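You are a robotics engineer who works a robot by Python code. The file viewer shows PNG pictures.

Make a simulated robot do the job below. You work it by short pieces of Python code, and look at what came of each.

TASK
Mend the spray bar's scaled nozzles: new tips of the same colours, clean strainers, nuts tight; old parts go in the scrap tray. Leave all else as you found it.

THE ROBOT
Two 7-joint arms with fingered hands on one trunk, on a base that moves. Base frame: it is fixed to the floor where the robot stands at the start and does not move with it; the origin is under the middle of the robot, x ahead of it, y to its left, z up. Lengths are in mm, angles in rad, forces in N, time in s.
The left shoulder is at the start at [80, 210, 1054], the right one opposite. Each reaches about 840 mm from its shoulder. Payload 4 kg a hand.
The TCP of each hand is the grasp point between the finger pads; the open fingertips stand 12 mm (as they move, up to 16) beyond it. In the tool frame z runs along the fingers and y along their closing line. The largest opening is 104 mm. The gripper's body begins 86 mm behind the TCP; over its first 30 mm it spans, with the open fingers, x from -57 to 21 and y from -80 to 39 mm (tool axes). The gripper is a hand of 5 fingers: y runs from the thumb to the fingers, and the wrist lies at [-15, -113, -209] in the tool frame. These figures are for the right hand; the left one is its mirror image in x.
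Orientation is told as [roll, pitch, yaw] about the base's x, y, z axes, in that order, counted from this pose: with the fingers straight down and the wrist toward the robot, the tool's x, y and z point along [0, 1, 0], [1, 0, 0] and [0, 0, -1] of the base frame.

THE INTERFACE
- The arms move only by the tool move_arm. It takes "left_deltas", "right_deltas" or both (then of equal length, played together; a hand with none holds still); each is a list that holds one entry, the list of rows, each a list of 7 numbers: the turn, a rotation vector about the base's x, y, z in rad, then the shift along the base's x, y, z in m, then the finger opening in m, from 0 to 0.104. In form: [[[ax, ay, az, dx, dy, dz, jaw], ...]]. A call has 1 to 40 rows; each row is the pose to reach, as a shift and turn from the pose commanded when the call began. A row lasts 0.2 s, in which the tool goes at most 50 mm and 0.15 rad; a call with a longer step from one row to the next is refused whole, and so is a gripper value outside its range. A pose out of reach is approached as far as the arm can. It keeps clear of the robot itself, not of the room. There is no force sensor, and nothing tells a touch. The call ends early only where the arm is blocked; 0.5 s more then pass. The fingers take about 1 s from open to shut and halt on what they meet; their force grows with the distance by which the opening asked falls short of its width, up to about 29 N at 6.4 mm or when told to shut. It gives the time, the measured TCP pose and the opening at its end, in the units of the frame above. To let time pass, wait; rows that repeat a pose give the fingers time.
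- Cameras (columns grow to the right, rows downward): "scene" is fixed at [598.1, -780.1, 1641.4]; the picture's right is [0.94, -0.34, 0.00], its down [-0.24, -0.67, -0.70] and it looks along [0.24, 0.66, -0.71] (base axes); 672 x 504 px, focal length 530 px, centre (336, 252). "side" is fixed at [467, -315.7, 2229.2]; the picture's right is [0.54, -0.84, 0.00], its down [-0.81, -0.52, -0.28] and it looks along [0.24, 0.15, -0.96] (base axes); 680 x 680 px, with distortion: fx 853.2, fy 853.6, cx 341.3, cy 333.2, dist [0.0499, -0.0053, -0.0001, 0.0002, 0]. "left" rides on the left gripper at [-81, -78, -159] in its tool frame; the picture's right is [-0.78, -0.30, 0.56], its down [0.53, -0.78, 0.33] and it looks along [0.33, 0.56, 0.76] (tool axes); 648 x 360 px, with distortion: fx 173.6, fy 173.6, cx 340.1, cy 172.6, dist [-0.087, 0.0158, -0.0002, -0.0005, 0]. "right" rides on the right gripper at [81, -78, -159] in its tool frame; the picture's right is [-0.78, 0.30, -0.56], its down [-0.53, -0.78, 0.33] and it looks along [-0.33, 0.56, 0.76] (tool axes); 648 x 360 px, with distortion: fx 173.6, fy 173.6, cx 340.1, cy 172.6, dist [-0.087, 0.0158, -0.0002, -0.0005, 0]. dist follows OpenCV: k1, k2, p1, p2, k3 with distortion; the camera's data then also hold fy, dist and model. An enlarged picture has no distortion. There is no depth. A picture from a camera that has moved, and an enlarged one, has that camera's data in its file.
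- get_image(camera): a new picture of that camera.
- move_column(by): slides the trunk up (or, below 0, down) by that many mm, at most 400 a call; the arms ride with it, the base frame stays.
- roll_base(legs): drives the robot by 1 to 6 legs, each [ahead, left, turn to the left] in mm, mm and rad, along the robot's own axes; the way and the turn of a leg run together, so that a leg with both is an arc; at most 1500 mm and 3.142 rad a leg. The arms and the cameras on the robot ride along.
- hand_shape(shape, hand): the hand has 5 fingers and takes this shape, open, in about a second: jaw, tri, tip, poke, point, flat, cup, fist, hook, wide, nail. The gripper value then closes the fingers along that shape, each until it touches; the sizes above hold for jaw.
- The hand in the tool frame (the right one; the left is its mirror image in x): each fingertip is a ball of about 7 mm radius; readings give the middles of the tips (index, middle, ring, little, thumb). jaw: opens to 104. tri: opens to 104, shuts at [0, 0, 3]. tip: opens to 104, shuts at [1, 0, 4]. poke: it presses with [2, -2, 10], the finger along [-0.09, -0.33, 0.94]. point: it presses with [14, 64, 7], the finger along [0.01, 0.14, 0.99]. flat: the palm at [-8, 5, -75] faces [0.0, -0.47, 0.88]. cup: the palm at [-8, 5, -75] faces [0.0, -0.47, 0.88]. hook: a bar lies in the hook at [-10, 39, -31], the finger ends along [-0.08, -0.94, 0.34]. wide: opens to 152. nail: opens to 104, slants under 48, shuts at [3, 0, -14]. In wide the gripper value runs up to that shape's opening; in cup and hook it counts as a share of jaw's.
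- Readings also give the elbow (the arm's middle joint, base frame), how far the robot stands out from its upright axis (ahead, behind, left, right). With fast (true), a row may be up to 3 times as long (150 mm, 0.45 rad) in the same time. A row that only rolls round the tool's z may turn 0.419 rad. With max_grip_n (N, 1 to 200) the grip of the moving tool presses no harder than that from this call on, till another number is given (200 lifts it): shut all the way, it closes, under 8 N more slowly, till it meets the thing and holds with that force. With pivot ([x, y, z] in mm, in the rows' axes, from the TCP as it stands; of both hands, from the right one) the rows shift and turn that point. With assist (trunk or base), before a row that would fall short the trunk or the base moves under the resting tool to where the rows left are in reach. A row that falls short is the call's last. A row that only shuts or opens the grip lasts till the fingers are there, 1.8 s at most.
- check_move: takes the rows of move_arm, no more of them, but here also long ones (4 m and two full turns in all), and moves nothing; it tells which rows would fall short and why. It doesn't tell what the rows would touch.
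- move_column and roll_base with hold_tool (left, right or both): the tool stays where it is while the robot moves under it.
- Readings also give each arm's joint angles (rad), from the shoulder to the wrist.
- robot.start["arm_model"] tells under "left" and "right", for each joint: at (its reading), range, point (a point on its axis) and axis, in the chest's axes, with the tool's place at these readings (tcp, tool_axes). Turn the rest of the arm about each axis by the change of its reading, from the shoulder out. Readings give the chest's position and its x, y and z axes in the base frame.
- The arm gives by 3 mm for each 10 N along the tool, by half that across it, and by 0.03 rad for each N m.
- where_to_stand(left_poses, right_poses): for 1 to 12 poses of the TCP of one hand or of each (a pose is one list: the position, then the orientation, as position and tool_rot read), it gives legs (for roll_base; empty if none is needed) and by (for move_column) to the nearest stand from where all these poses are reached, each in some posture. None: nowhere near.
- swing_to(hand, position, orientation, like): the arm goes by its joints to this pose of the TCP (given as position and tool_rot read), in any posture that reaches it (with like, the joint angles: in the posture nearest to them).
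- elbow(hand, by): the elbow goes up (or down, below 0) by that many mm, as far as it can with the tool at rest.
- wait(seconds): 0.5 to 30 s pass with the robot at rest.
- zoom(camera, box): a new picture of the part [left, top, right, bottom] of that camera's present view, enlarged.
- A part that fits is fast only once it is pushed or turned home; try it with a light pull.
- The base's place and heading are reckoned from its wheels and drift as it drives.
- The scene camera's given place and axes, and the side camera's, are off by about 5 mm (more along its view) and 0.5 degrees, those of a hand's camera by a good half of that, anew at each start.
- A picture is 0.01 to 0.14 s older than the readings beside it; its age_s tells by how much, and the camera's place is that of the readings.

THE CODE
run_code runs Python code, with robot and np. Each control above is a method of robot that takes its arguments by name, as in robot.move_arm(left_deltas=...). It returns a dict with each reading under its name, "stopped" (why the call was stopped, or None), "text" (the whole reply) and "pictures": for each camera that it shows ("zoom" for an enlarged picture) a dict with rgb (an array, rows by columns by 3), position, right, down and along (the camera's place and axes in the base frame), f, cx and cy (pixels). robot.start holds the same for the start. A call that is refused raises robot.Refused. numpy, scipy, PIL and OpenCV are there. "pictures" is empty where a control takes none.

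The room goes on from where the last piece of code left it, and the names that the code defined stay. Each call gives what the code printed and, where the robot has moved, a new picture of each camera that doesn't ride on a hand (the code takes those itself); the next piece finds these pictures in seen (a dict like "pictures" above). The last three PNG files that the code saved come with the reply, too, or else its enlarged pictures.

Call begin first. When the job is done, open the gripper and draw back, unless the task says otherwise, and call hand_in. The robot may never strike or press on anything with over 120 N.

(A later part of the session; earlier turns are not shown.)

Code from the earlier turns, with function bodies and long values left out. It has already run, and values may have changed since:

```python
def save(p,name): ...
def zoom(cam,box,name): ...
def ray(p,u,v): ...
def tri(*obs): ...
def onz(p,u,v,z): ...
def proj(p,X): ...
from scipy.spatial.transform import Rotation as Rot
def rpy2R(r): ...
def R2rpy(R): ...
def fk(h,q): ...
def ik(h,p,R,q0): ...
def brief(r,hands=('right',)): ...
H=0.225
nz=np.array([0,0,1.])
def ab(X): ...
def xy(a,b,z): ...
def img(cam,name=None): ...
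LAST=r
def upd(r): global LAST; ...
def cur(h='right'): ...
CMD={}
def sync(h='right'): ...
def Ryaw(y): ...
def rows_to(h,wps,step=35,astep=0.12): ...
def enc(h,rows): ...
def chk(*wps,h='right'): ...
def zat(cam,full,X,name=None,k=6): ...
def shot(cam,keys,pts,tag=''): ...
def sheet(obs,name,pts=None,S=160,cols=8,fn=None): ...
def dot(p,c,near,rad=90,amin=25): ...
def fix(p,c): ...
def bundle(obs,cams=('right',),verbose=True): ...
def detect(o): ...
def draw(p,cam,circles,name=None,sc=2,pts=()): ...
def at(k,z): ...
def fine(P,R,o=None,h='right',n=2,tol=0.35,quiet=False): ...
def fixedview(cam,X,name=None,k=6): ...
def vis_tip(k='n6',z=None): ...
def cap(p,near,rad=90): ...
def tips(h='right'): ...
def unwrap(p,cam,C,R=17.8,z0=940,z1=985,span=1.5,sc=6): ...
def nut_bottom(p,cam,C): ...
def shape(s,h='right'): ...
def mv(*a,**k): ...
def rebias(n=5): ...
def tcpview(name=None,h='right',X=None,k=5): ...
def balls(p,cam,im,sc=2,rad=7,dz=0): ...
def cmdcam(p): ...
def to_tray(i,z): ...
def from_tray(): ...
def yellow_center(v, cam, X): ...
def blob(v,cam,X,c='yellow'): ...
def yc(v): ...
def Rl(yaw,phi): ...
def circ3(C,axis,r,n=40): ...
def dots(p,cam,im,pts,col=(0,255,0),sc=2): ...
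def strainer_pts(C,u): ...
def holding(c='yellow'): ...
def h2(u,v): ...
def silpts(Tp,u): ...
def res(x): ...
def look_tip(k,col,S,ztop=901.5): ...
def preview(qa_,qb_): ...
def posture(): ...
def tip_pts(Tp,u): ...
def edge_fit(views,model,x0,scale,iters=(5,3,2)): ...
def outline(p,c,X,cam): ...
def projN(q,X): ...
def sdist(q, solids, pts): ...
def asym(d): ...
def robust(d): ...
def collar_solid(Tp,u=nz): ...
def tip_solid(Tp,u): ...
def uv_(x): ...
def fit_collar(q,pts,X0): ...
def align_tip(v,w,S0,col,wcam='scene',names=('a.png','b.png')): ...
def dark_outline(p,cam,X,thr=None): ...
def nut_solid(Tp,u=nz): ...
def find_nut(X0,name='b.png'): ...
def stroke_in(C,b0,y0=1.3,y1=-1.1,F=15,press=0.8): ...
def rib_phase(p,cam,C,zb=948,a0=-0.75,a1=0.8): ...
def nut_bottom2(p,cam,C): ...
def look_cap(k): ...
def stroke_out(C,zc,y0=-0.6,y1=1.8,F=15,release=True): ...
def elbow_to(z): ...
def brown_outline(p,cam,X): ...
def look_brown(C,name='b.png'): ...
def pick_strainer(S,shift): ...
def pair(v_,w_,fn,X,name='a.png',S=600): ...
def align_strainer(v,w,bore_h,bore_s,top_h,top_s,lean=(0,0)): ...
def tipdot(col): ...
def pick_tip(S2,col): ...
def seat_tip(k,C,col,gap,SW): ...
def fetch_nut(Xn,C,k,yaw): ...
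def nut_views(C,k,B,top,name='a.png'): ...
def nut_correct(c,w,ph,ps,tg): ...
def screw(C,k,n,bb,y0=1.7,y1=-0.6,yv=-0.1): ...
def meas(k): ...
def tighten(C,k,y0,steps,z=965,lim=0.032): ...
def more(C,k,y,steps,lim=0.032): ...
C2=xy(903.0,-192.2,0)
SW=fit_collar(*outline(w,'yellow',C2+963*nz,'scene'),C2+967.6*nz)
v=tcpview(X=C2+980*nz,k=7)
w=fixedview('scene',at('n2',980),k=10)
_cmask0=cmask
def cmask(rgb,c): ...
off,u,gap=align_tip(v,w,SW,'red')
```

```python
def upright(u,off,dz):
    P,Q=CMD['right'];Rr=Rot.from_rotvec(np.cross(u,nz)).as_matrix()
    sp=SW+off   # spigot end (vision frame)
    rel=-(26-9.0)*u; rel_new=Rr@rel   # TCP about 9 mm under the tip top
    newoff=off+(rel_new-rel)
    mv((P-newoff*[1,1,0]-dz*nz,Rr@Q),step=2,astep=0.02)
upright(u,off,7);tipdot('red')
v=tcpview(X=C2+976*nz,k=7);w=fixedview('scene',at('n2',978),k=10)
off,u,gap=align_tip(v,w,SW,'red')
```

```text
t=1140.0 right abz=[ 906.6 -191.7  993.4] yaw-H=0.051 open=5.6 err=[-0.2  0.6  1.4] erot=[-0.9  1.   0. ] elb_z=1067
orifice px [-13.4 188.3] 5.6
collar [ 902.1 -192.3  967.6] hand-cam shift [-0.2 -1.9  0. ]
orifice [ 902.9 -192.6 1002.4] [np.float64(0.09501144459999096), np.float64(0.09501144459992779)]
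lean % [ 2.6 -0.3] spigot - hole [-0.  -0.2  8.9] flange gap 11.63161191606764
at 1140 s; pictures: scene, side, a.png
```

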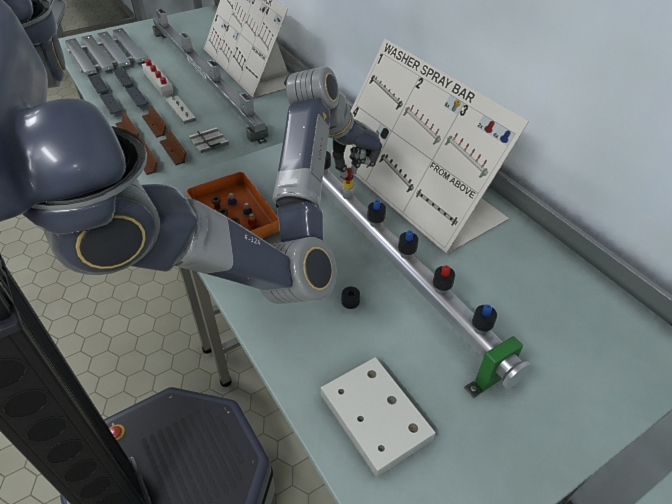

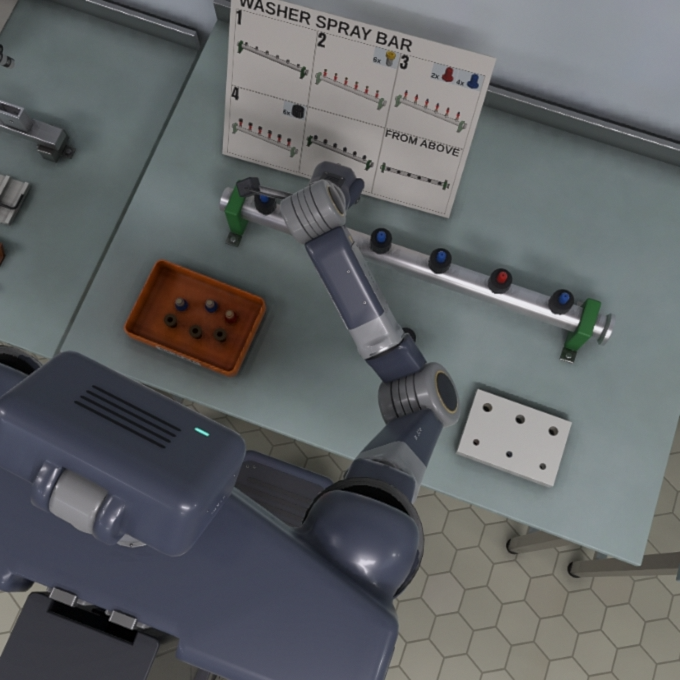

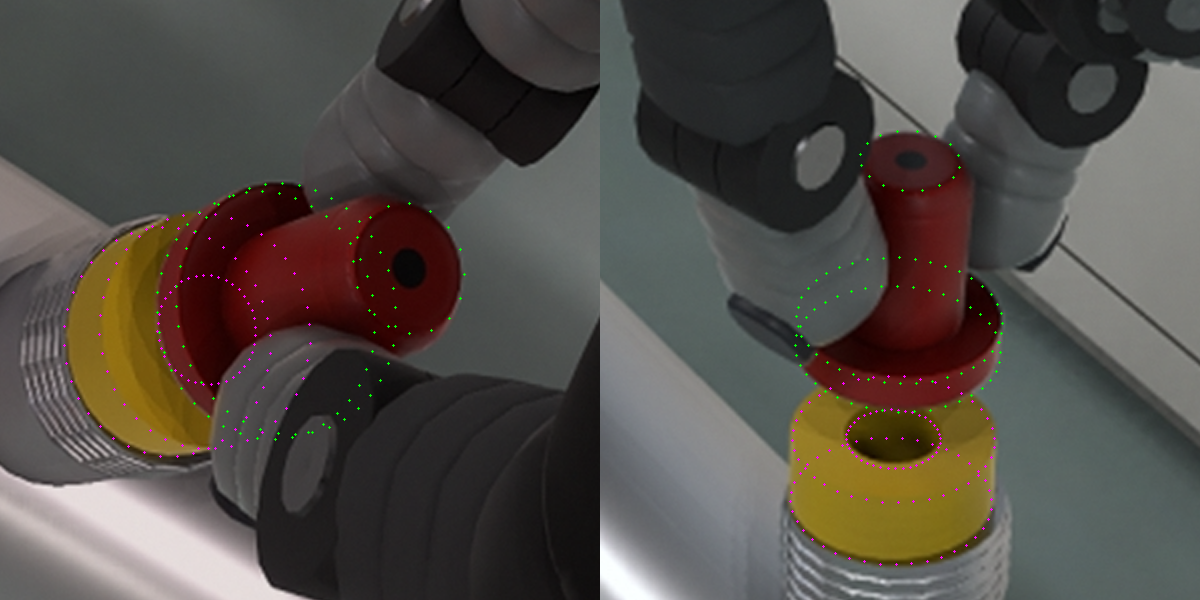

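```python
mv((CMD['right'][0]+xy(0.0,0.3,0),None),quiet=True)
XT=seat_tip('n2',C2,'red',gap,SW)
tcpview('b.png',X=SW+10*nz,k=6)
```

```text
t=1142.1 right abz=[ 906.7 -194.4  982.4] yaw-H=0.052 open=5.9 err=[-0.1 -2.4  1.6] erot=[1.2 0.1 0.9] elb_z=1064
tips [[1.6, 7.5, 4.6], [-9.0, -2.8, -55.0], [-0.5, -15.2, 2.9]] open 5.9
orifice off [ 0.1  0.  23.3]
t=1143.8 right abz=[ 905.8 -192.2  981.7] yaw-H=0.052 open=32.5 err=[-0.9 -0.3  0.9] erot=[1.2 0.1 0.9] elb_z=1064
t=1145.4 right abz=[ 907.6 -191.5 1037.3] yaw-H=0.052 open=32.5 err=[0.9 0.4 1.5] erot=[1.2 0.1 0.9] elb_z=1087
orifice off [-0.3 -0.2 23.3] [ 902.1 -192.2  990.9]
at 1145 s; pictures: scene, side, a.png, b.png
```

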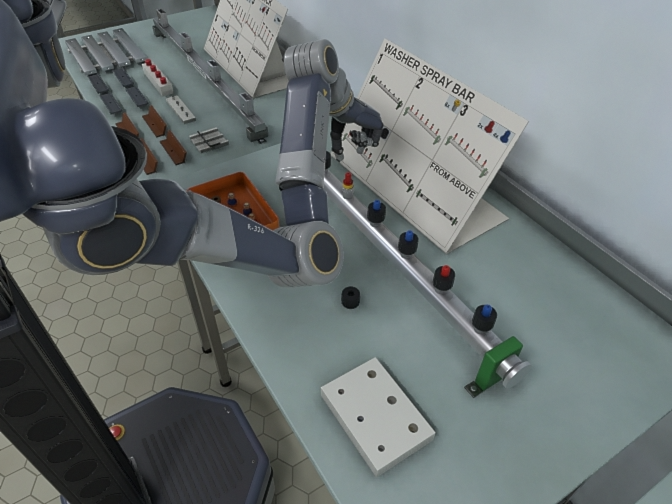

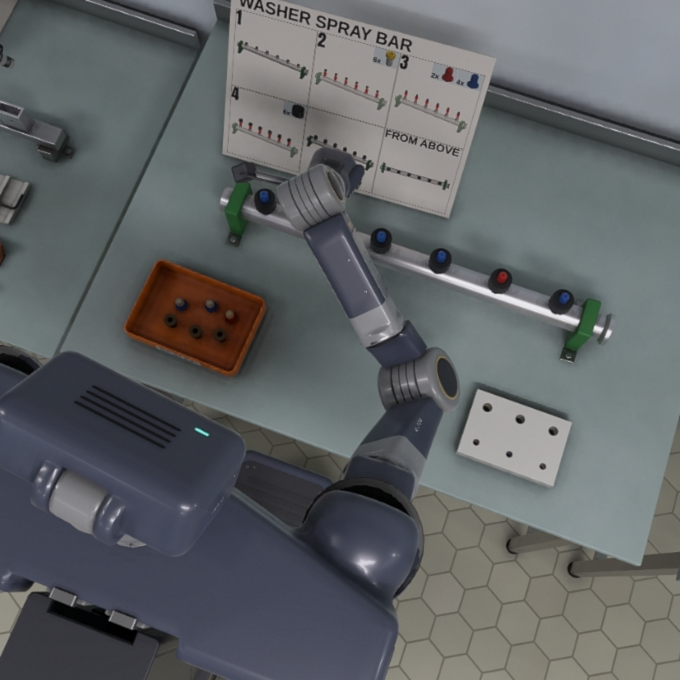

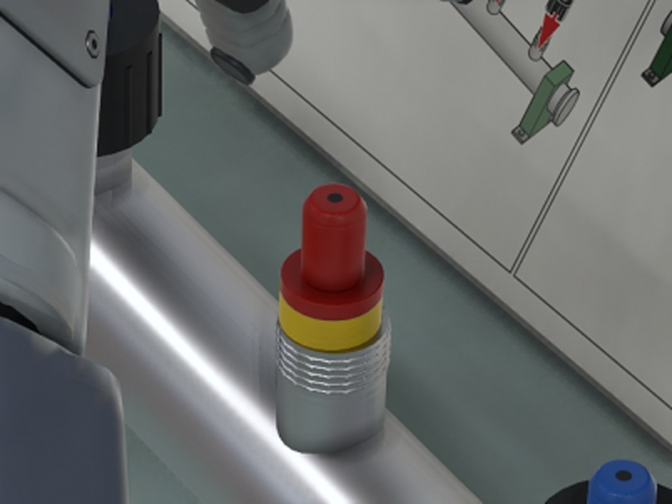

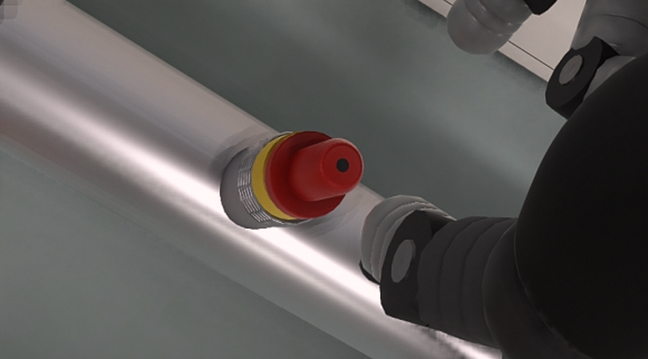

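```python
mv((C2+1045*nz,H+0.05),step=10,quiet=True);elbow_to(1200)
N0=xy(787,-378,0)
mv((xy(850,-270,1045),None),(N0+1000*nz,H+0.1),step=30,quiet=True)
shape('tri');mv((None,None,58),quiet=True)
mv((N0+905*nz,None),step=14);posture()
Xn=find_nut(N0+881.4*nz)
```

```text
[0.206, 1.326, -1.353, 1.491, 0.714, -1.496, 1.147] elbow [ 708.3 -496.8 1196.1] chest z 1271.9
[[9.3, 57.6, 2.9], [-10.7, 53.9, 3.6], [-25.3, -6.9, -55.9], [-36.7, -6.7, -62.1], [-0.1, -59.0, 1.5]] 93.1
t=1154.3 right abz=[ 786.1 -378.9  906.4] yaw-H=0.099 open=59.6 err=[-0.9 -0.9  1.4] erot=[-1.1  0.9 -1. ] elb_z=1105
[1.166, 0.972, -1.918, 1.998, 0.37, -1.141, 0.97] elbow [ 511.  -659.2 1104.8] chest z 1273.4
nut at [ 753.  -373.2  881.4]
at 1155 s; pictures: scene, side, b.png
```

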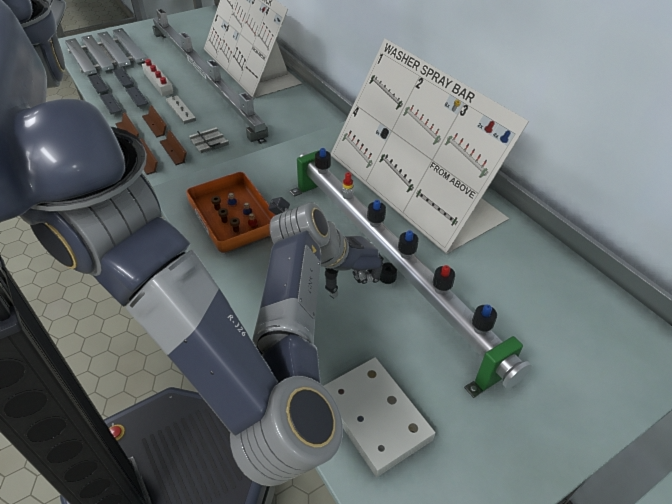

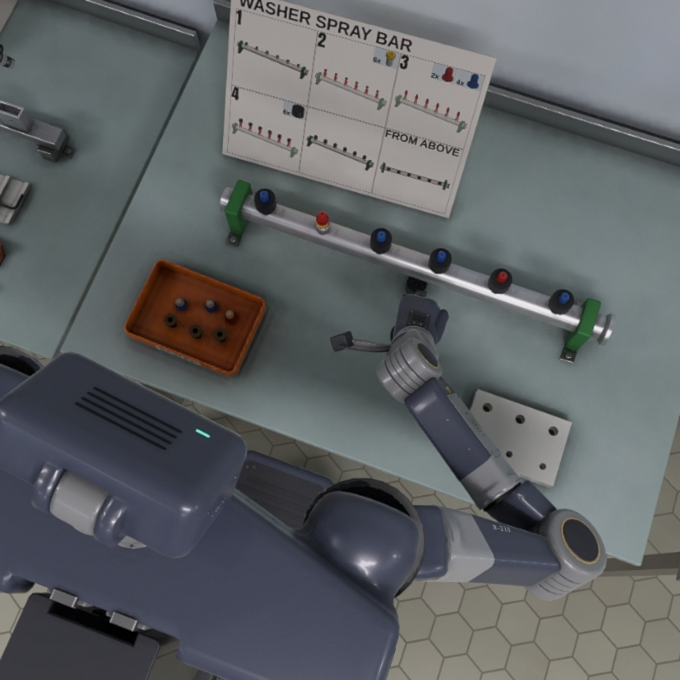

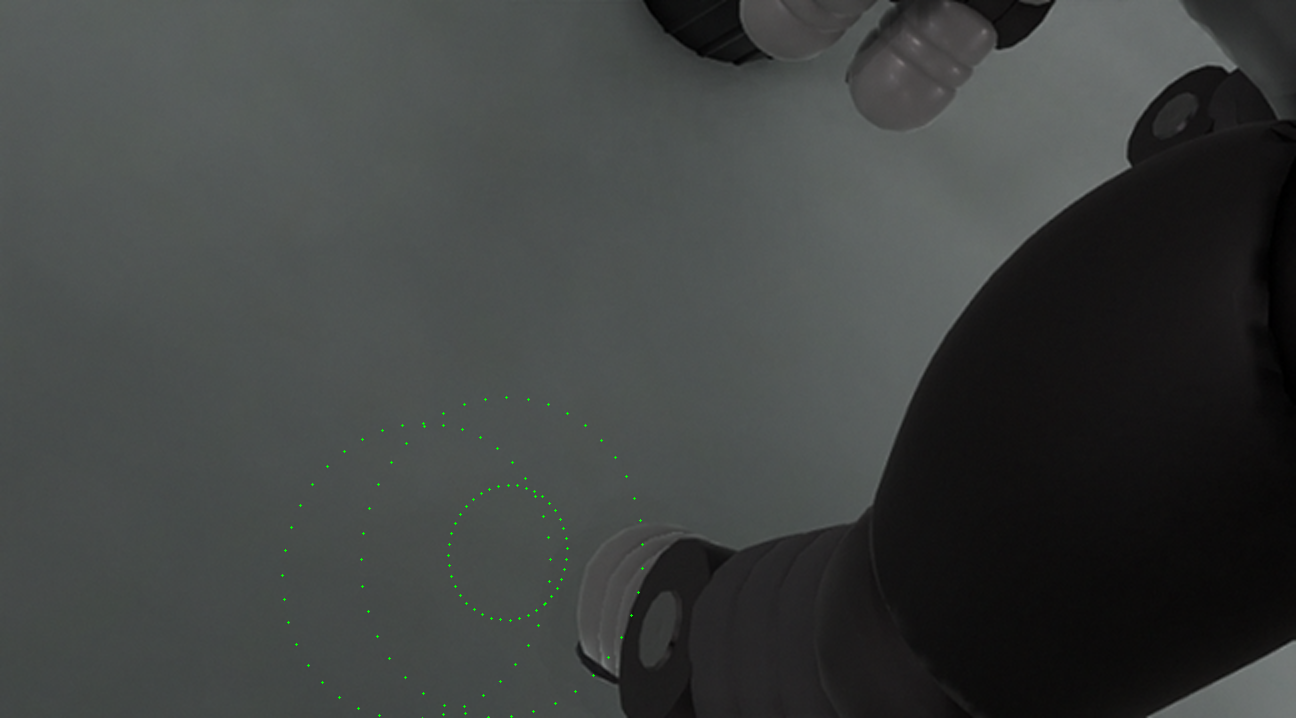

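```python
w=fixedview('scene',xy(865,-375,870),'a.png',k=6)
s_=fixedview('side',xy(865,-375,870),'b.png',k=6)
v=tcpview('c.png',X=xy(860,-375,870),k=3)
print(LAST['text'])
```

```text
time_s: 1154.3
left_position: [726.4, 402.0, 1245.7]
left_tool_rot: [0.0, -0.005, 0.227]
left_opening: 103.8
left_shape: jaw
left_fingertips: [[-5.6, 58.3, 3.5], [10.8, 58.5, 4.0], [28.3, 59.7, -0.4], [42.7, 57.2, -19.4], [-0.3, -58.8, 2.2]]
left_joint angles: [1.321, 1.471, -0.717, 1.576, 1.337, -1.77, 0.098]
left_elbow: [412.7, 394.8, 1229.2]
right_position: [850.8, -194.0, 906.4]
right_tool_rot: [-0.001, 0.001, 0.324]
right_opening: 59.6
right_shape: tri
right_fingertips: [[9.5, 36.2, 4.0], [-9.2, 36.2, 3.9], [-25.0, -7.0, -55.2], [-35.9, -7.4, -62.2], [0.3, -37.1, 2.8]]
right_joint angles: [1.166, 0.972, -1.918, 1.998, 0.37, -1.141, 0.97]
right_elbow: [645.2, -528.6, 1104.8]
right joints allow a turn about the tool's z of: [1.047, -0.698]
trunk travel left (down, up): [-648.0, 192.0]
robot x, y, heading: [384.4, -125.1, 0.224]
stands out: [525.0, 270.0, 561.0, 521.0]
chest position: [388.3, -124.9, 1273.4]
chest axes: [[0.9748, 0.223, -0.002], [-0.223, 0.9748, -0.0006], [0.0018, 0.001, 1.0]]
at 1155 s; pictures: a.png, b.png, c.png
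```

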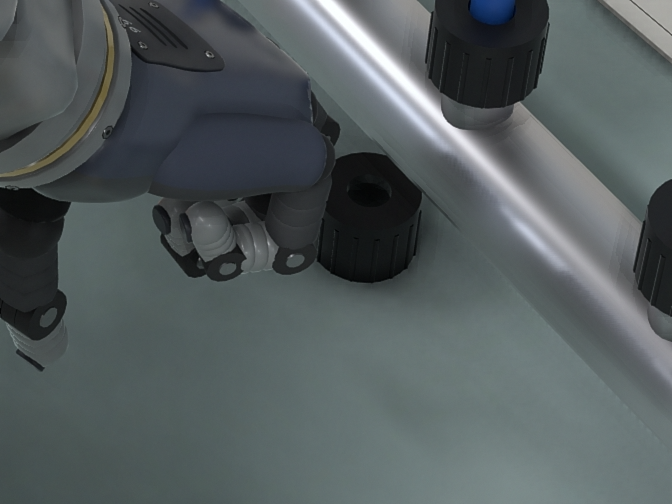

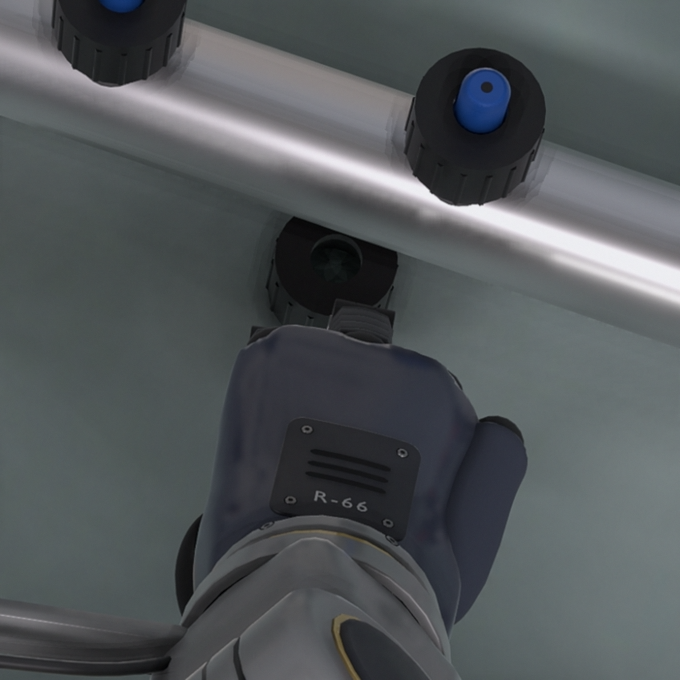

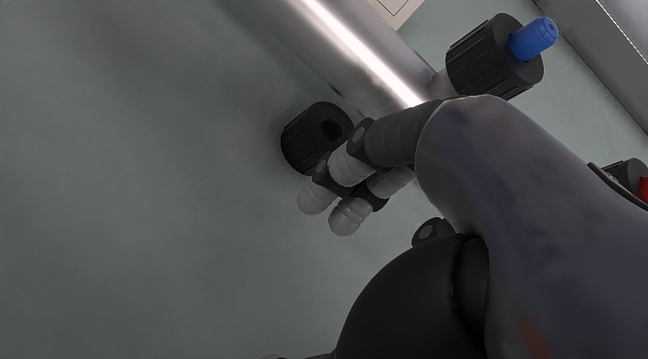

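```python
X,e=tri((fix(w,'scene'),369,188),(fix(s_,'side'),336,259),(fix(cmdcam(v),'right'),331,130));print(ab(X),e)
for q,uv in ((fix(w,'scene'),(369,188)),(fix(s_,'side'),(336,259)),(fix(cmdcam(v),'right'),(331,130))): print(ab(onz(q,*uv,881.4)))
# bar silhouette
qs=fix(w,'scene');qd=fix(s_,'side')
for z in (915,920,925):
    print(z,[ab(onz(qd,*uv,z))[0].round(1) for uv in ((100,147),(500,282),(300,68),(600,160))],[ab(onz(qs,*uv,z))[0].round(1) for uv in ((460,235),(600,380),(590,175),(400,15))])
mv((N0+1000*nz,None),step=14)
fixedview('scene',at('n2',975),'a.png',k=8)
```

```text
[ 884.9 -365.9  878.8] [np.float64(0.5256946038556951), np.float64(0.6153199525489654), np.float64(0.46687372933107607)]
[ 883.8 -367.3  881.4]
[ 883.6 -366.5  881.4]
[ 882.  -364.6  881.4]
915 [np.float64(880.0), np.float64(880.1), np.float64(920.9), np.float64(923.3)] [np.float64(875.2), np.float64(875.1), np.float64(925.1), np.float64(917.7)]
920 [np.float64(878.1), np.float64(878.2), np.float64(918.9), np.float64(921.3)] [np.float64(872.0), np.float64(872.0), np.float64(921.6), np.float64(914.3)]
925 [np.float64(876.2), np.float64(876.3), np.float64(916.8), np.float64(919.2)] [np.float64(868.9), np.float64(868.8), np.float64(918.1), np.float64(910.8)]
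t=1156.7 right abz=[ 786.6 -378.4 1001.4] yaw-H=0.101 open=59.6 err=[-0.4 -0.4  1.4] erot=[-1.1  0.9  1. ] elb_z=1150
at 1157 s; pictures: scene, side, a.png
```

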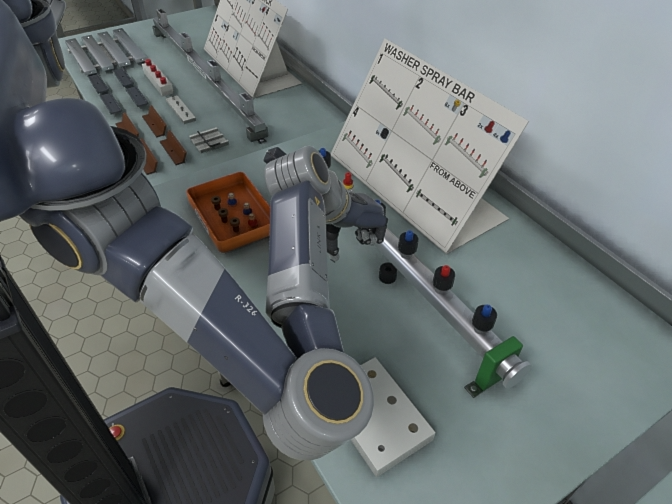

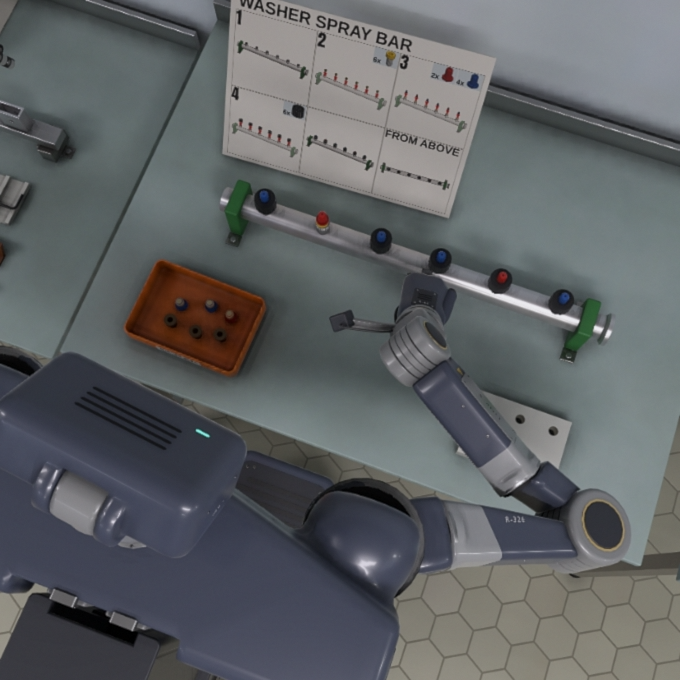

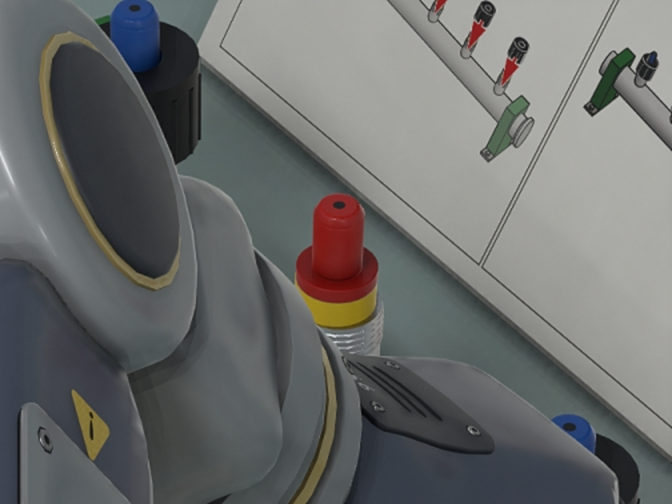

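```python
NX=xy(883.6,-366.5,0)
def Rt(th,sgn=1):
    z=xy(np.sin(th),0,-np.cos(th));y=xy(0,sgn,0);return np.c_[np.cross(y,z),y,z]
for th,sg in ((0.92,1),(0.7,-1)):
    print('---',th,sg)
    chk((xy(790,-366.5,1000),H+sg*1.57),(xy(790,-366.5,960),Rt(th,sg)),(xy(830,-366.5,872),None),(NX+869*nz,None))
```

```text
--- 0.92 1
every row is in reach
right fingertips at the last pose, as now bent (base frame): [[933.0, -126.0, 860.0], [943.0, -123.0, 874.0], [917.0, -174.0, 923.0], [918.0, -174.0, 936.0], [953.0, -196.0, 868.0]]
--- 0.7 -1
every row is in reach
right fingertips at the last pose, as now bent (base frame): [[960.0, -193.0, 872.0], [947.0, -196.0, 861.0], [888.0, -166.0, 896.0], [875.0, -168.0, 894.0], [936.0, -124.0, 867.0]]
at 1157 s; pictures: scene, side
```

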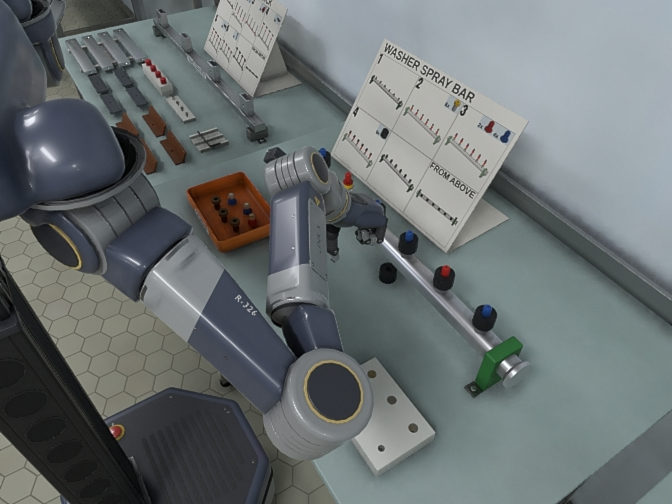

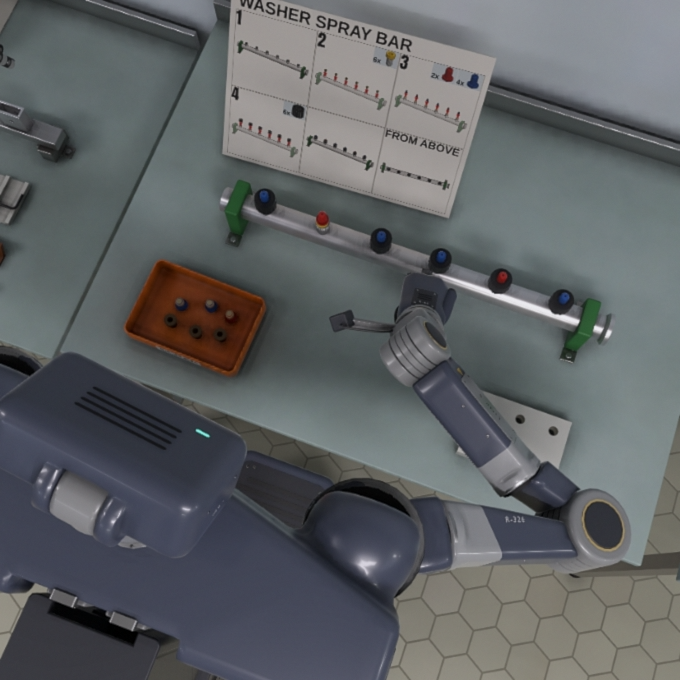

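```python
elbow_to(1200)
shape('tip');mv((None,None,56),quiet=True)
mv((xy(790,-366.5,980),H-0.7),step=15,astep=0.1,quiet=True);posture()
mv((xy(790,-366.5,950),Rt(0.7,-1)),step=15,astep=0.1);posture();tips()
print(LAST['right_fingertips'])
```

```text
[1.051, 1.311, -1.721, 2.14, 0.707, -1.257, 1.091] elbow [ 557.7 -679.2 1197.3] chest z 1273.8
[[0.5, 57.1, 3.2], [-9.0, -4.2, -45.4], [-25.0, -7.0, -55.2], [-35.9, -7.4, -62.2], [0.2, -58.5, 2.0]] 95.8
[0.641, 1.145, -1.639, 1.977, 0.532, -1.925, 1.88] elbow [ 639.  -601.1 1150.3] chest z 1273.1
!!! STOP None err [ 1.3 -0.6  9.3] [-107.3  140.   206.6]
time_s: 1164.7
right_position: [853.3, -181.3, 959.3]
right_tool_rot: [0.533, -0.056, -1.134]
right_opening: 56.2
right_shape: tip
right_fingertips: [[0.4, 35.1, 3.9], [-9.5, -4.4, -46.6], [-24.4, -7.7, -55.5], [-36.3, -7.0, -61.7], [0.0, -36.4, 2.7]]
right_joint angles: [0.504, 1.182, -1.939, 1.967, 0.436, -2.016, 3.011]
right_elbow: [775.4, -411.2, 1162.2]
right hand out of reach, approached as far as the arm can: row 10 (row 10: joint 6, 7 at its end (1 is at the shoulder); short by 2.0 mm and 0.087 rad)
right joints allow a turn about the tool's z of: [0.0, -2.269]
Traceback (most recent call last):
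  File "code157", line 4, in <module>
    mv((xy(790,-366.5,950),Rt(0.7,-1)),step=15,astep=0.1);posture();tips()
    ~~^^^^^^^^^^^^^^^^^^^^^^^^^^^^^^^^^^^^^^^^^^^^^^^^^^^
  File "code38", line 5, in mv
    r=_mv(*a,**k)
  File "code14", line 12, in mv
    raise RuntimeError('stopped')
RuntimeError: stopped
at 1165 s; pictures: scene, side
```

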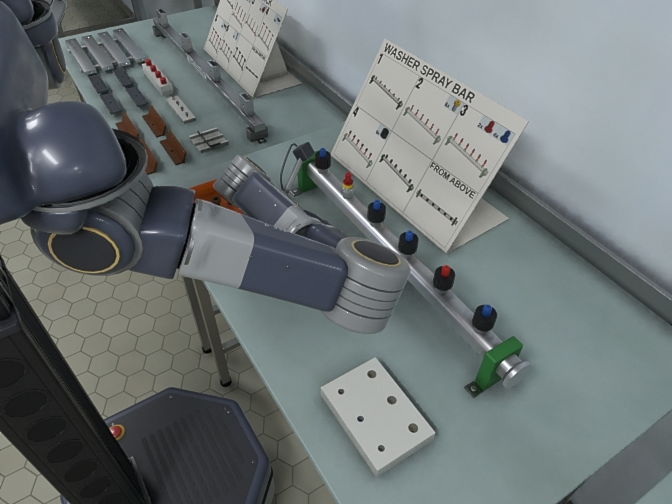

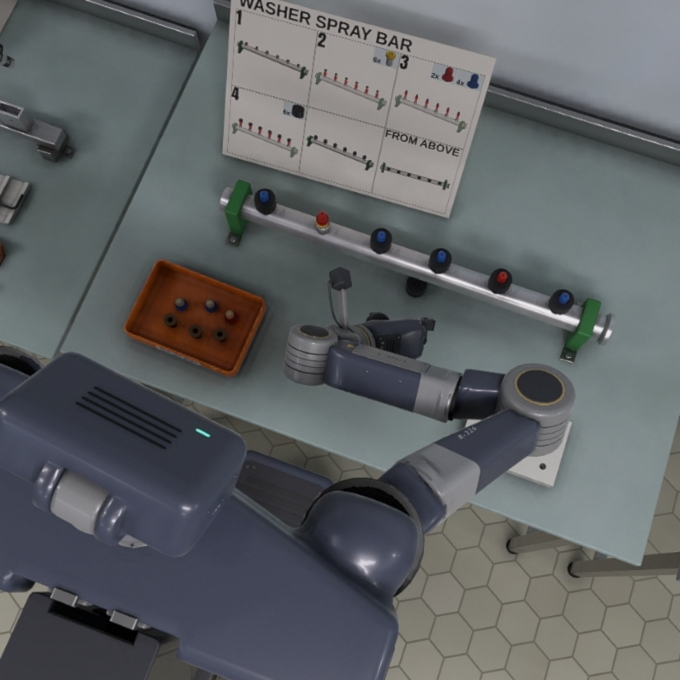

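```python
mv((xy(790,-366.5,980),H-0.6),step=15,astep=0.1,quiet=True);posture()
mv((xy(780,-366.5,980),H+0.9),step=15,astep=0.12,quiet=True);posture()
mv((xy(790,-366.5,950),Rt(0.92,1)),step=15,astep=0.1);posture();tips()
print(LAST['right_fingertips'])
```

```text
[0.613, 1.496, -1.89, 2.002, 0.791, -1.623, 2.091] elbow [ 665.1 -606.7 1259.3] chest z 1276.4
[1.084, 1.595, -1.95, 1.936, 1.484, -0.567, -0.047] elbow [ 553.6 -693.3 1290.5] chest z 1277.4
t=1174.2 right abz=[ 789.3 -367.4  947.2] yaw-H=1.569 open=56.2 err=[-0.7 -0.9 -2.8] erot=[-2.   3.  -1.8] elb_z=1186
[1.412, 1.229, -2.234, 2.025, 0.291, -0.155, -0.461] elbow [ 459.2 -705.5 1185.7] chest z 1277.4
tips [[0.4, 35.1, 3.9], [-9.5, -4.4, -46.6], [0.0, -36.4, 2.7]] open 56.2
[[0.4, 35.1, 3.9], [-9.5, -4.4, -46.6], [-24.4, -7.7, -55.5], [-36.3, -7.0, -61.7], [0.0, -36.4, 2.7]]
at 1174 s; pictures: scene, side
```

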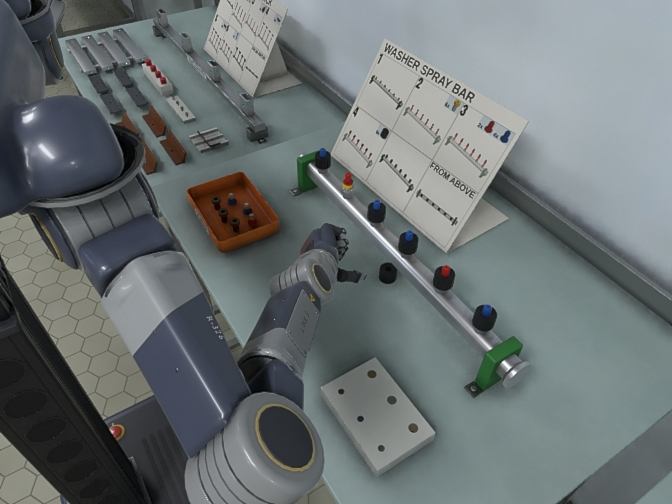

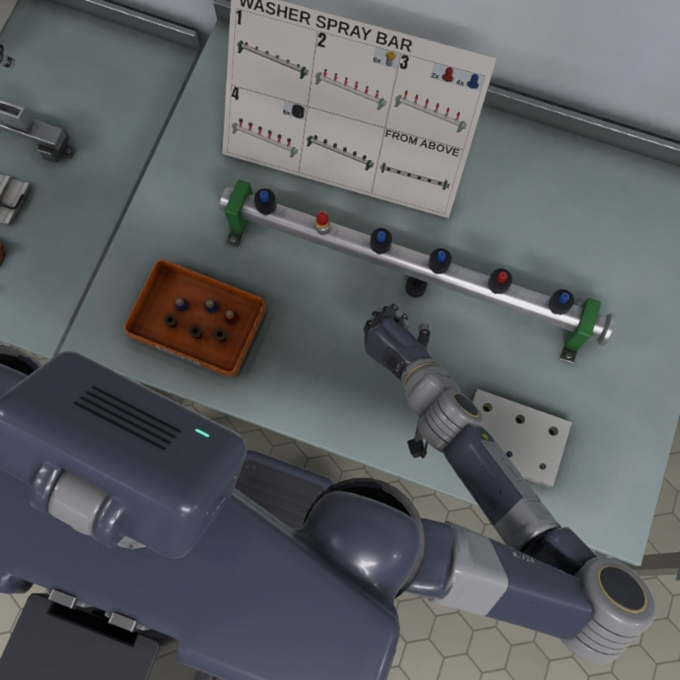

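```python
mv((xy(815,-366.5,900),None),step=10,quiet=True);mv((xy(833,-366.5,875),None),step=6);posture()
w=fixedview('scene',xy(855,-366,895),'a.png',k=5)
s_=fixedview('side',xy(855,-366,895),'b.png',k=6)
v=tcpview('c.png',X=xy(860,-366,875),k=3)
```

```text
t=1177.4 right abz=[ 831.9 -365.9  874.1] yaw-H=1.569 open=56.2 err=[-1.1  0.6 -0.9] erot=[-2.   3.  -1.8] elb_z=1142
[1.279, 1.061, -2.231, 1.702, 0.248, -0.026, -0.485] elbow [ 491.1 -682.7 1142. ] chest z 1277.4
at 1177 s; pictures: scene, side, a.png, b.png, c.png
```

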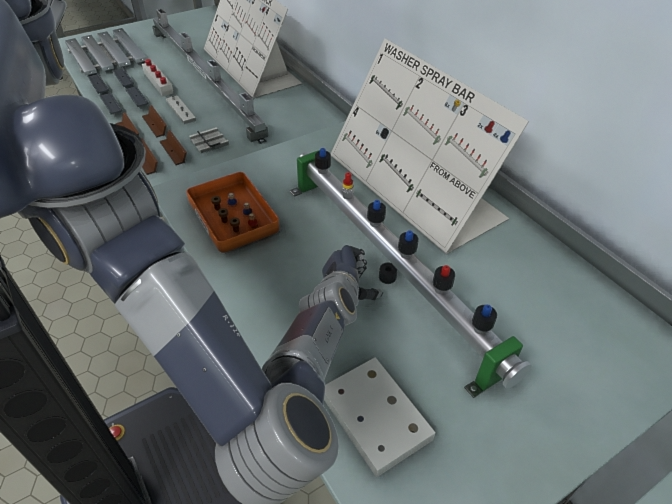

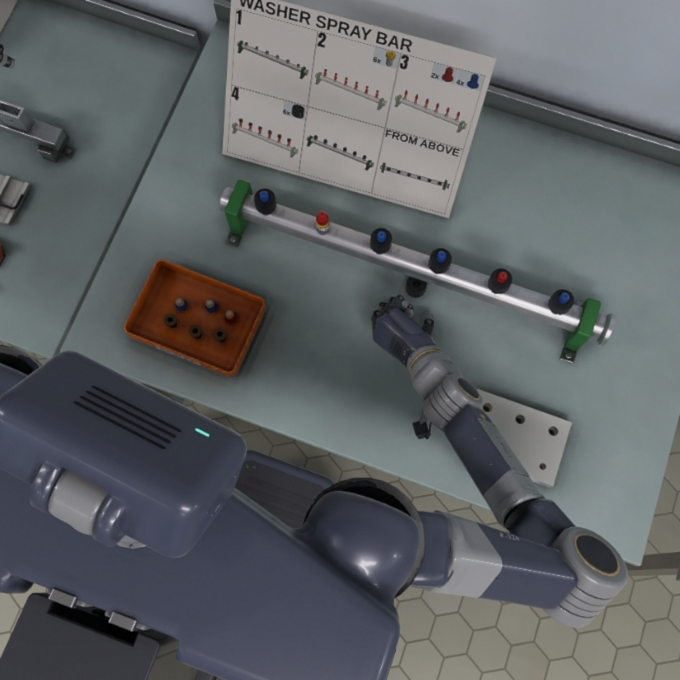

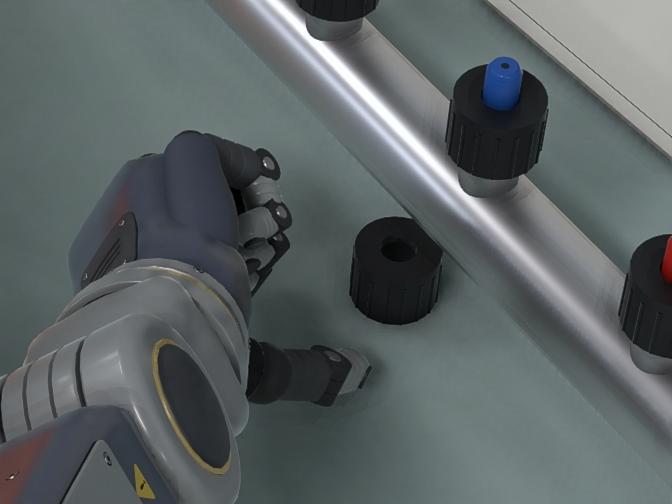

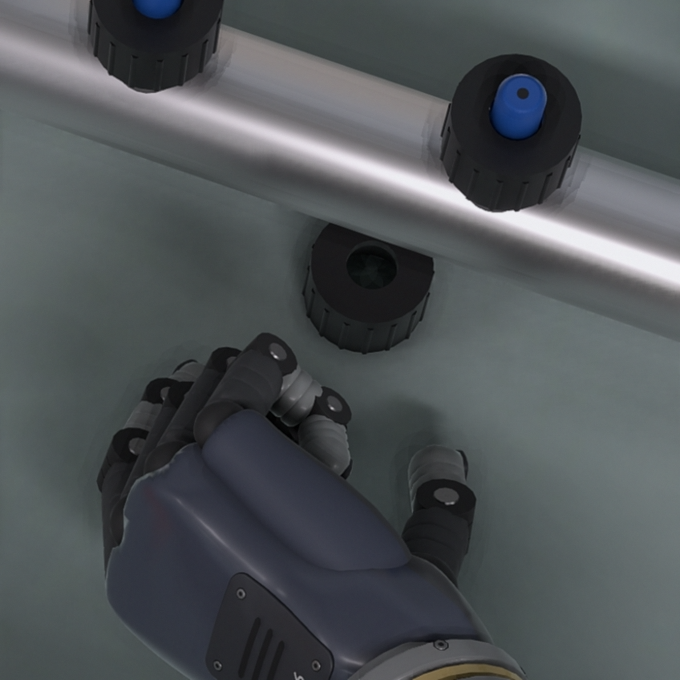

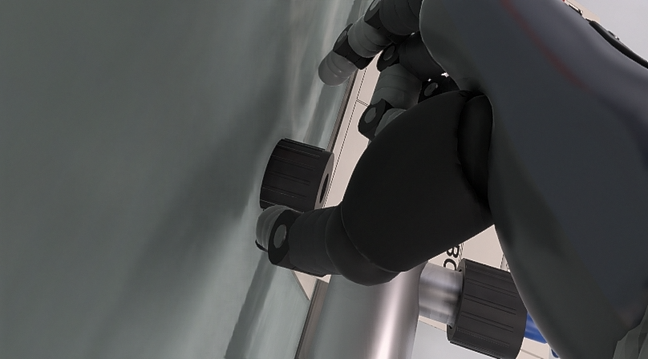

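```python
qs,qd=fix(w,'scene'),fix(s_,'side');P=CMD['right'][0]
for nm,a_,b_ in (('little PIP',(268,163),(277,353)),('thumb DIP',(333,357),(446,496)),('nut',(399,249),(372,267))):
    X,e=tri((qs,*a_),(qd,*b_));r_=ab(X-P);print(nm,ab(X),e,'rel',r_)
    F_=np.array([881,-366.5,871])+r_;print('   at final',F_,'dist to bar surface',np.hypot(F_[0]-903,F_[2]-910)-20)
```

```text
little PIP [ 827.9 -353.   945.9] [np.float64(0.2279357992104846), np.float64(0.22793579921033585)] rel [-5.1 13.5 70.9]
   at final [ 875.9 -353.   941.9] dist to bar surface 21.875622177979913
thumb DIP [ 822.7 -407.3  893. ] [np.float64(0.1346383723396887), np.float64(0.13463837233974196)] rel [-10.3 -40.8  18. ]
   at final [ 870.7 -407.3  889. ] dist to bar surface 18.507389323763526
nut [ 884.4 -366.7  878.7] [np.float64(0.31992324083542933), np.float64(0.31992324083557944)] rel [51.4 -0.2  3.7]
   at final [ 932.4 -366.7  874.7] dist to bar surface 25.948969305465774
at 1177 s; pictures: none, as the robot has not moved
```

```python
G=xy(881.8,-366.4,873)
mv((xy(860,-366.4,873.5),None),step=5,quiet=True);mv((G,None),step=3);posture();tips()
w=fixedview('scene',xy(875,-366,895),'a.png',k=5)
s_=fixedview('side',xy(875,-366,895),'b.png',k=6)
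v=tcpview('c.png',k=4)
```

```text
t=1181.1 right abz=[ 882.  -367.1  870.4] yaw-H=1.567 open=56.2 err=[ 0.2 -0.7 -2.6] erot=[-2.   3.  -3.8] elb_z=1155
[1.1, 1.105, -2.152, 1.546, 0.305, 0.026, -0.417] elbow [ 538.8 -670.2 1155.3] chest z 1277.4
tips [[0.4, 35.1, 3.9], [-9.5, -4.4, -46.6], [0.0, -36.4, 2.7]] open 56.2
at 1181 s; pictures: scene, side, a.png, b.png, c.png
```

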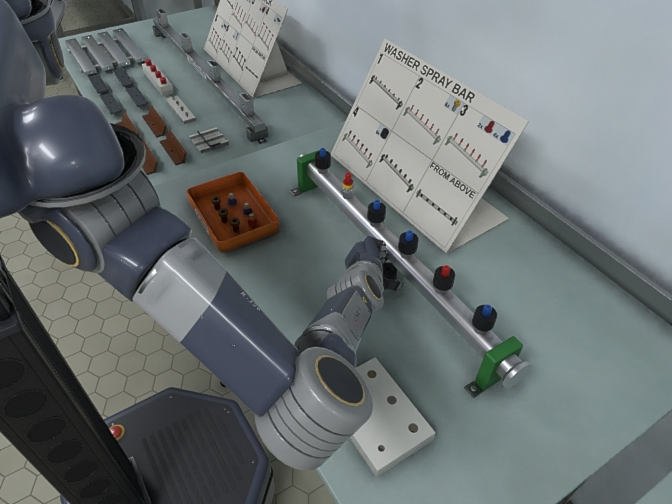

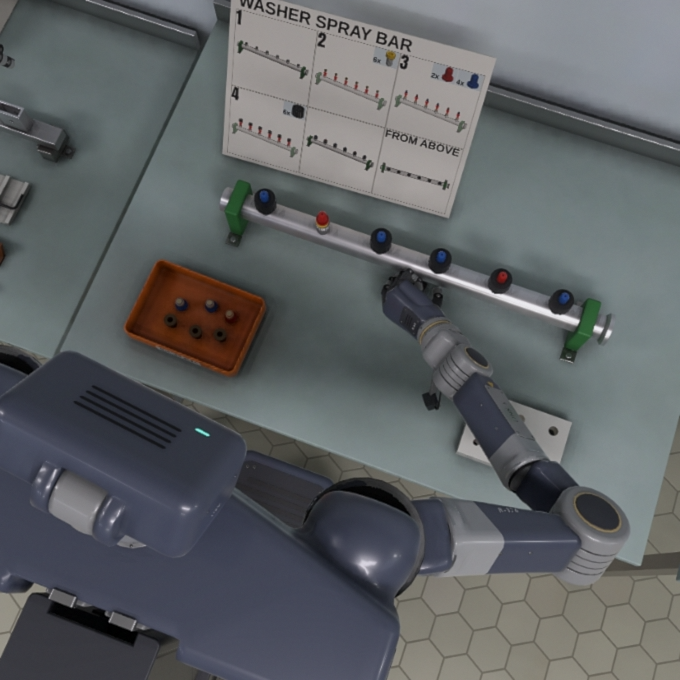

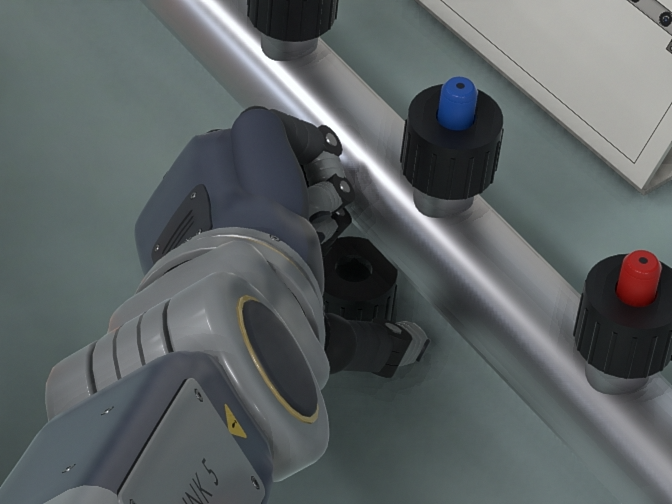

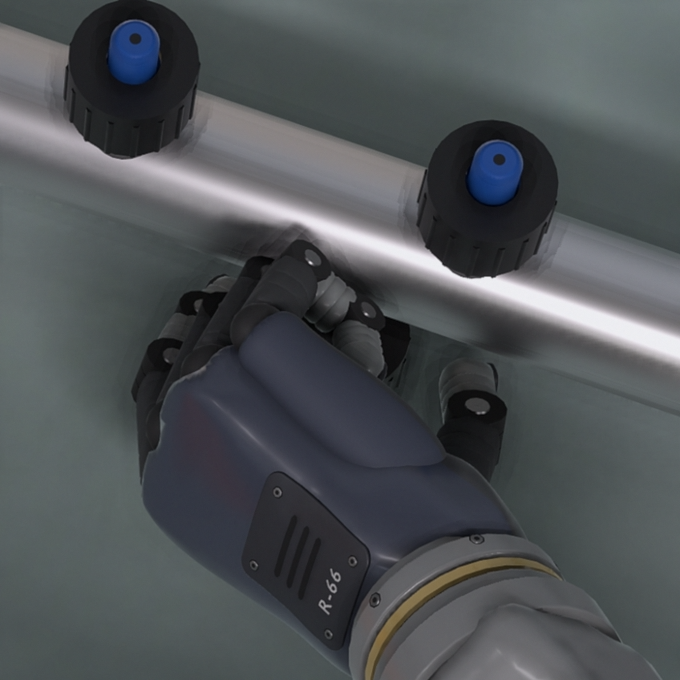

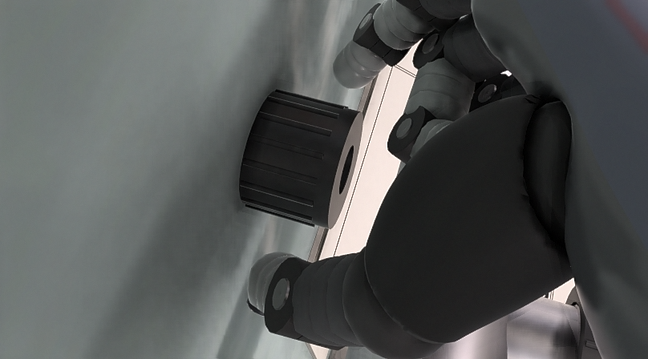

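```python
mv((None,None,0),max_grip_n=5);tips();tcpview('a.png',k=4)
mv((G+3*nz,None),step=1.5,quiet=True);mv((G+xy(-25,0,3.5),None),step=4);tips();tcpview('b.png',k=4)
```

```text
t=1182.6 right abz=[ 881.8 -367.   870.4] yaw-H=1.569 open=31.5 err=[ 0.  -0.6 -2.6] erot=[-2.   3.  -1.8] elb_z=1155
tips [[-0.5, 20.5, 4.1], [-8.1, -4.6, -48.7], [0.0, -25.6, 2.8]] open 31.5
t=1185.2 right abz=[ 856.9 -367.   873.3] yaw-H=1.567 open=30.4 err=[ 0.1 -0.6 -3.2] erot=[-2.   3.  -3.8] elb_z=1149
tips [[-0.5, 20.5, 4.1], [-8.6, -2.9, -56.7], [0.0, -25.6, 2.8]] open 30.4
at 1185 s; pictures: scene, side, a.png, b.png
```

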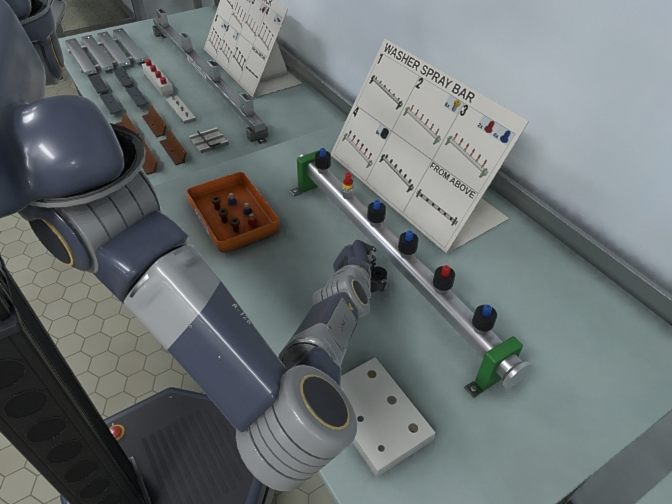

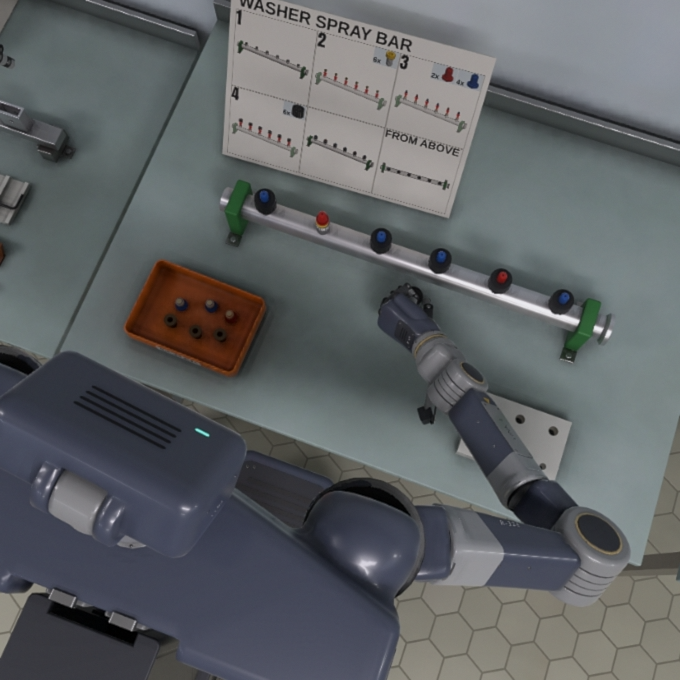

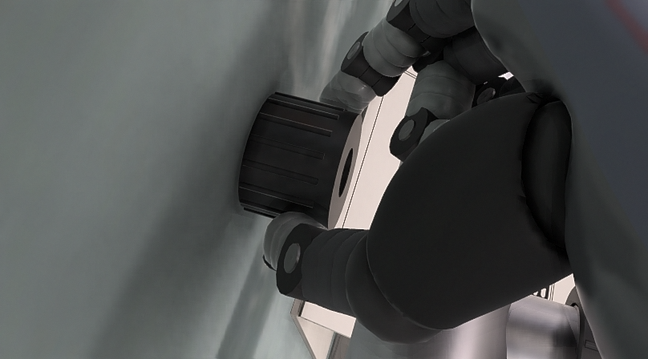

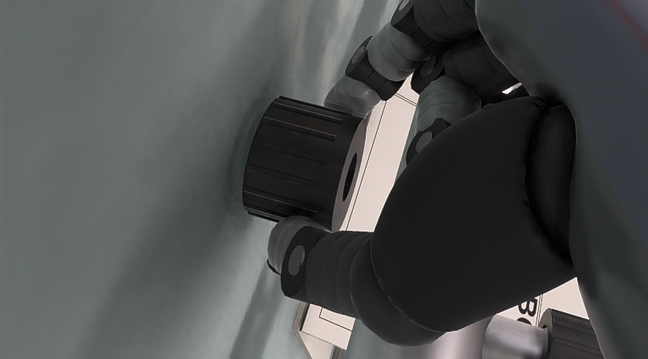

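```python
mv((G+xy(-88,0,4),None),step=6);tips();posture()
mv((G+xy(-88,0,0),None),step=1.5,quiet=True);tcpview('a.png',k=4)
mv((None,None,56),quiet=True);mv((G+xy(-92,0,40),None),step=6,quiet=True)
mv((xy(785,-368,960),None),step=12,quiet=True)
mv((xy(785,-368,990),H+0.9),step=12,astep=0.1,quiet=True);posture()
mv((xy(790,-368,990),H+0.1),step=12,astep=0.12);posture()
shape('tri');mv((None,None,58),quiet=True)
```

```text
t=1187.8 right abz=[ 793.5 -365.9  875.3] yaw-H=1.569 open=30.4 err=[-0.3  0.5 -1.7] erot=[ 0.   3.  -1.8] elb_z=1136
tips [[-0.5, 20.5, 4.1], [-8.6, -2.9, -56.7], [0.0, -25.6, 2.8]] open 30.4
[1.433, 1.038, -2.32, 1.81, 0.178, -0.047, -0.52] elbow [ 450.5 -686.1 1135.8] chest z 1277.5
[1.058, 1.684, -1.962, 1.929, 1.597, -0.524, -0.082] elbow [ 558.5 -686.6 1315.6] chest z 1275.1
t=1198.3 right abz=[ 790.9 -369.1  988.5] yaw-H=0.098 open=56.5 err=[ 0.9 -1.1 -1.5] erot=[ 3.5 -4.7 -2. ] elb_z=1253
[0.967, 1.471, -1.869, 2.114, 0.688, -1.119, 1.304] elbow [ 582.6 -678.  1252.8] chest z 1276.7
[[8.5, 56.4, 3.2], [-9.5, 54.1, 4.3], [-25.0, -6.6, -54.6], [-37.2, -8.3, -61.7], [-0.1, -59.3, 2.2]] 100.5
at 1200 s; pictures: scene, side, a.png
```

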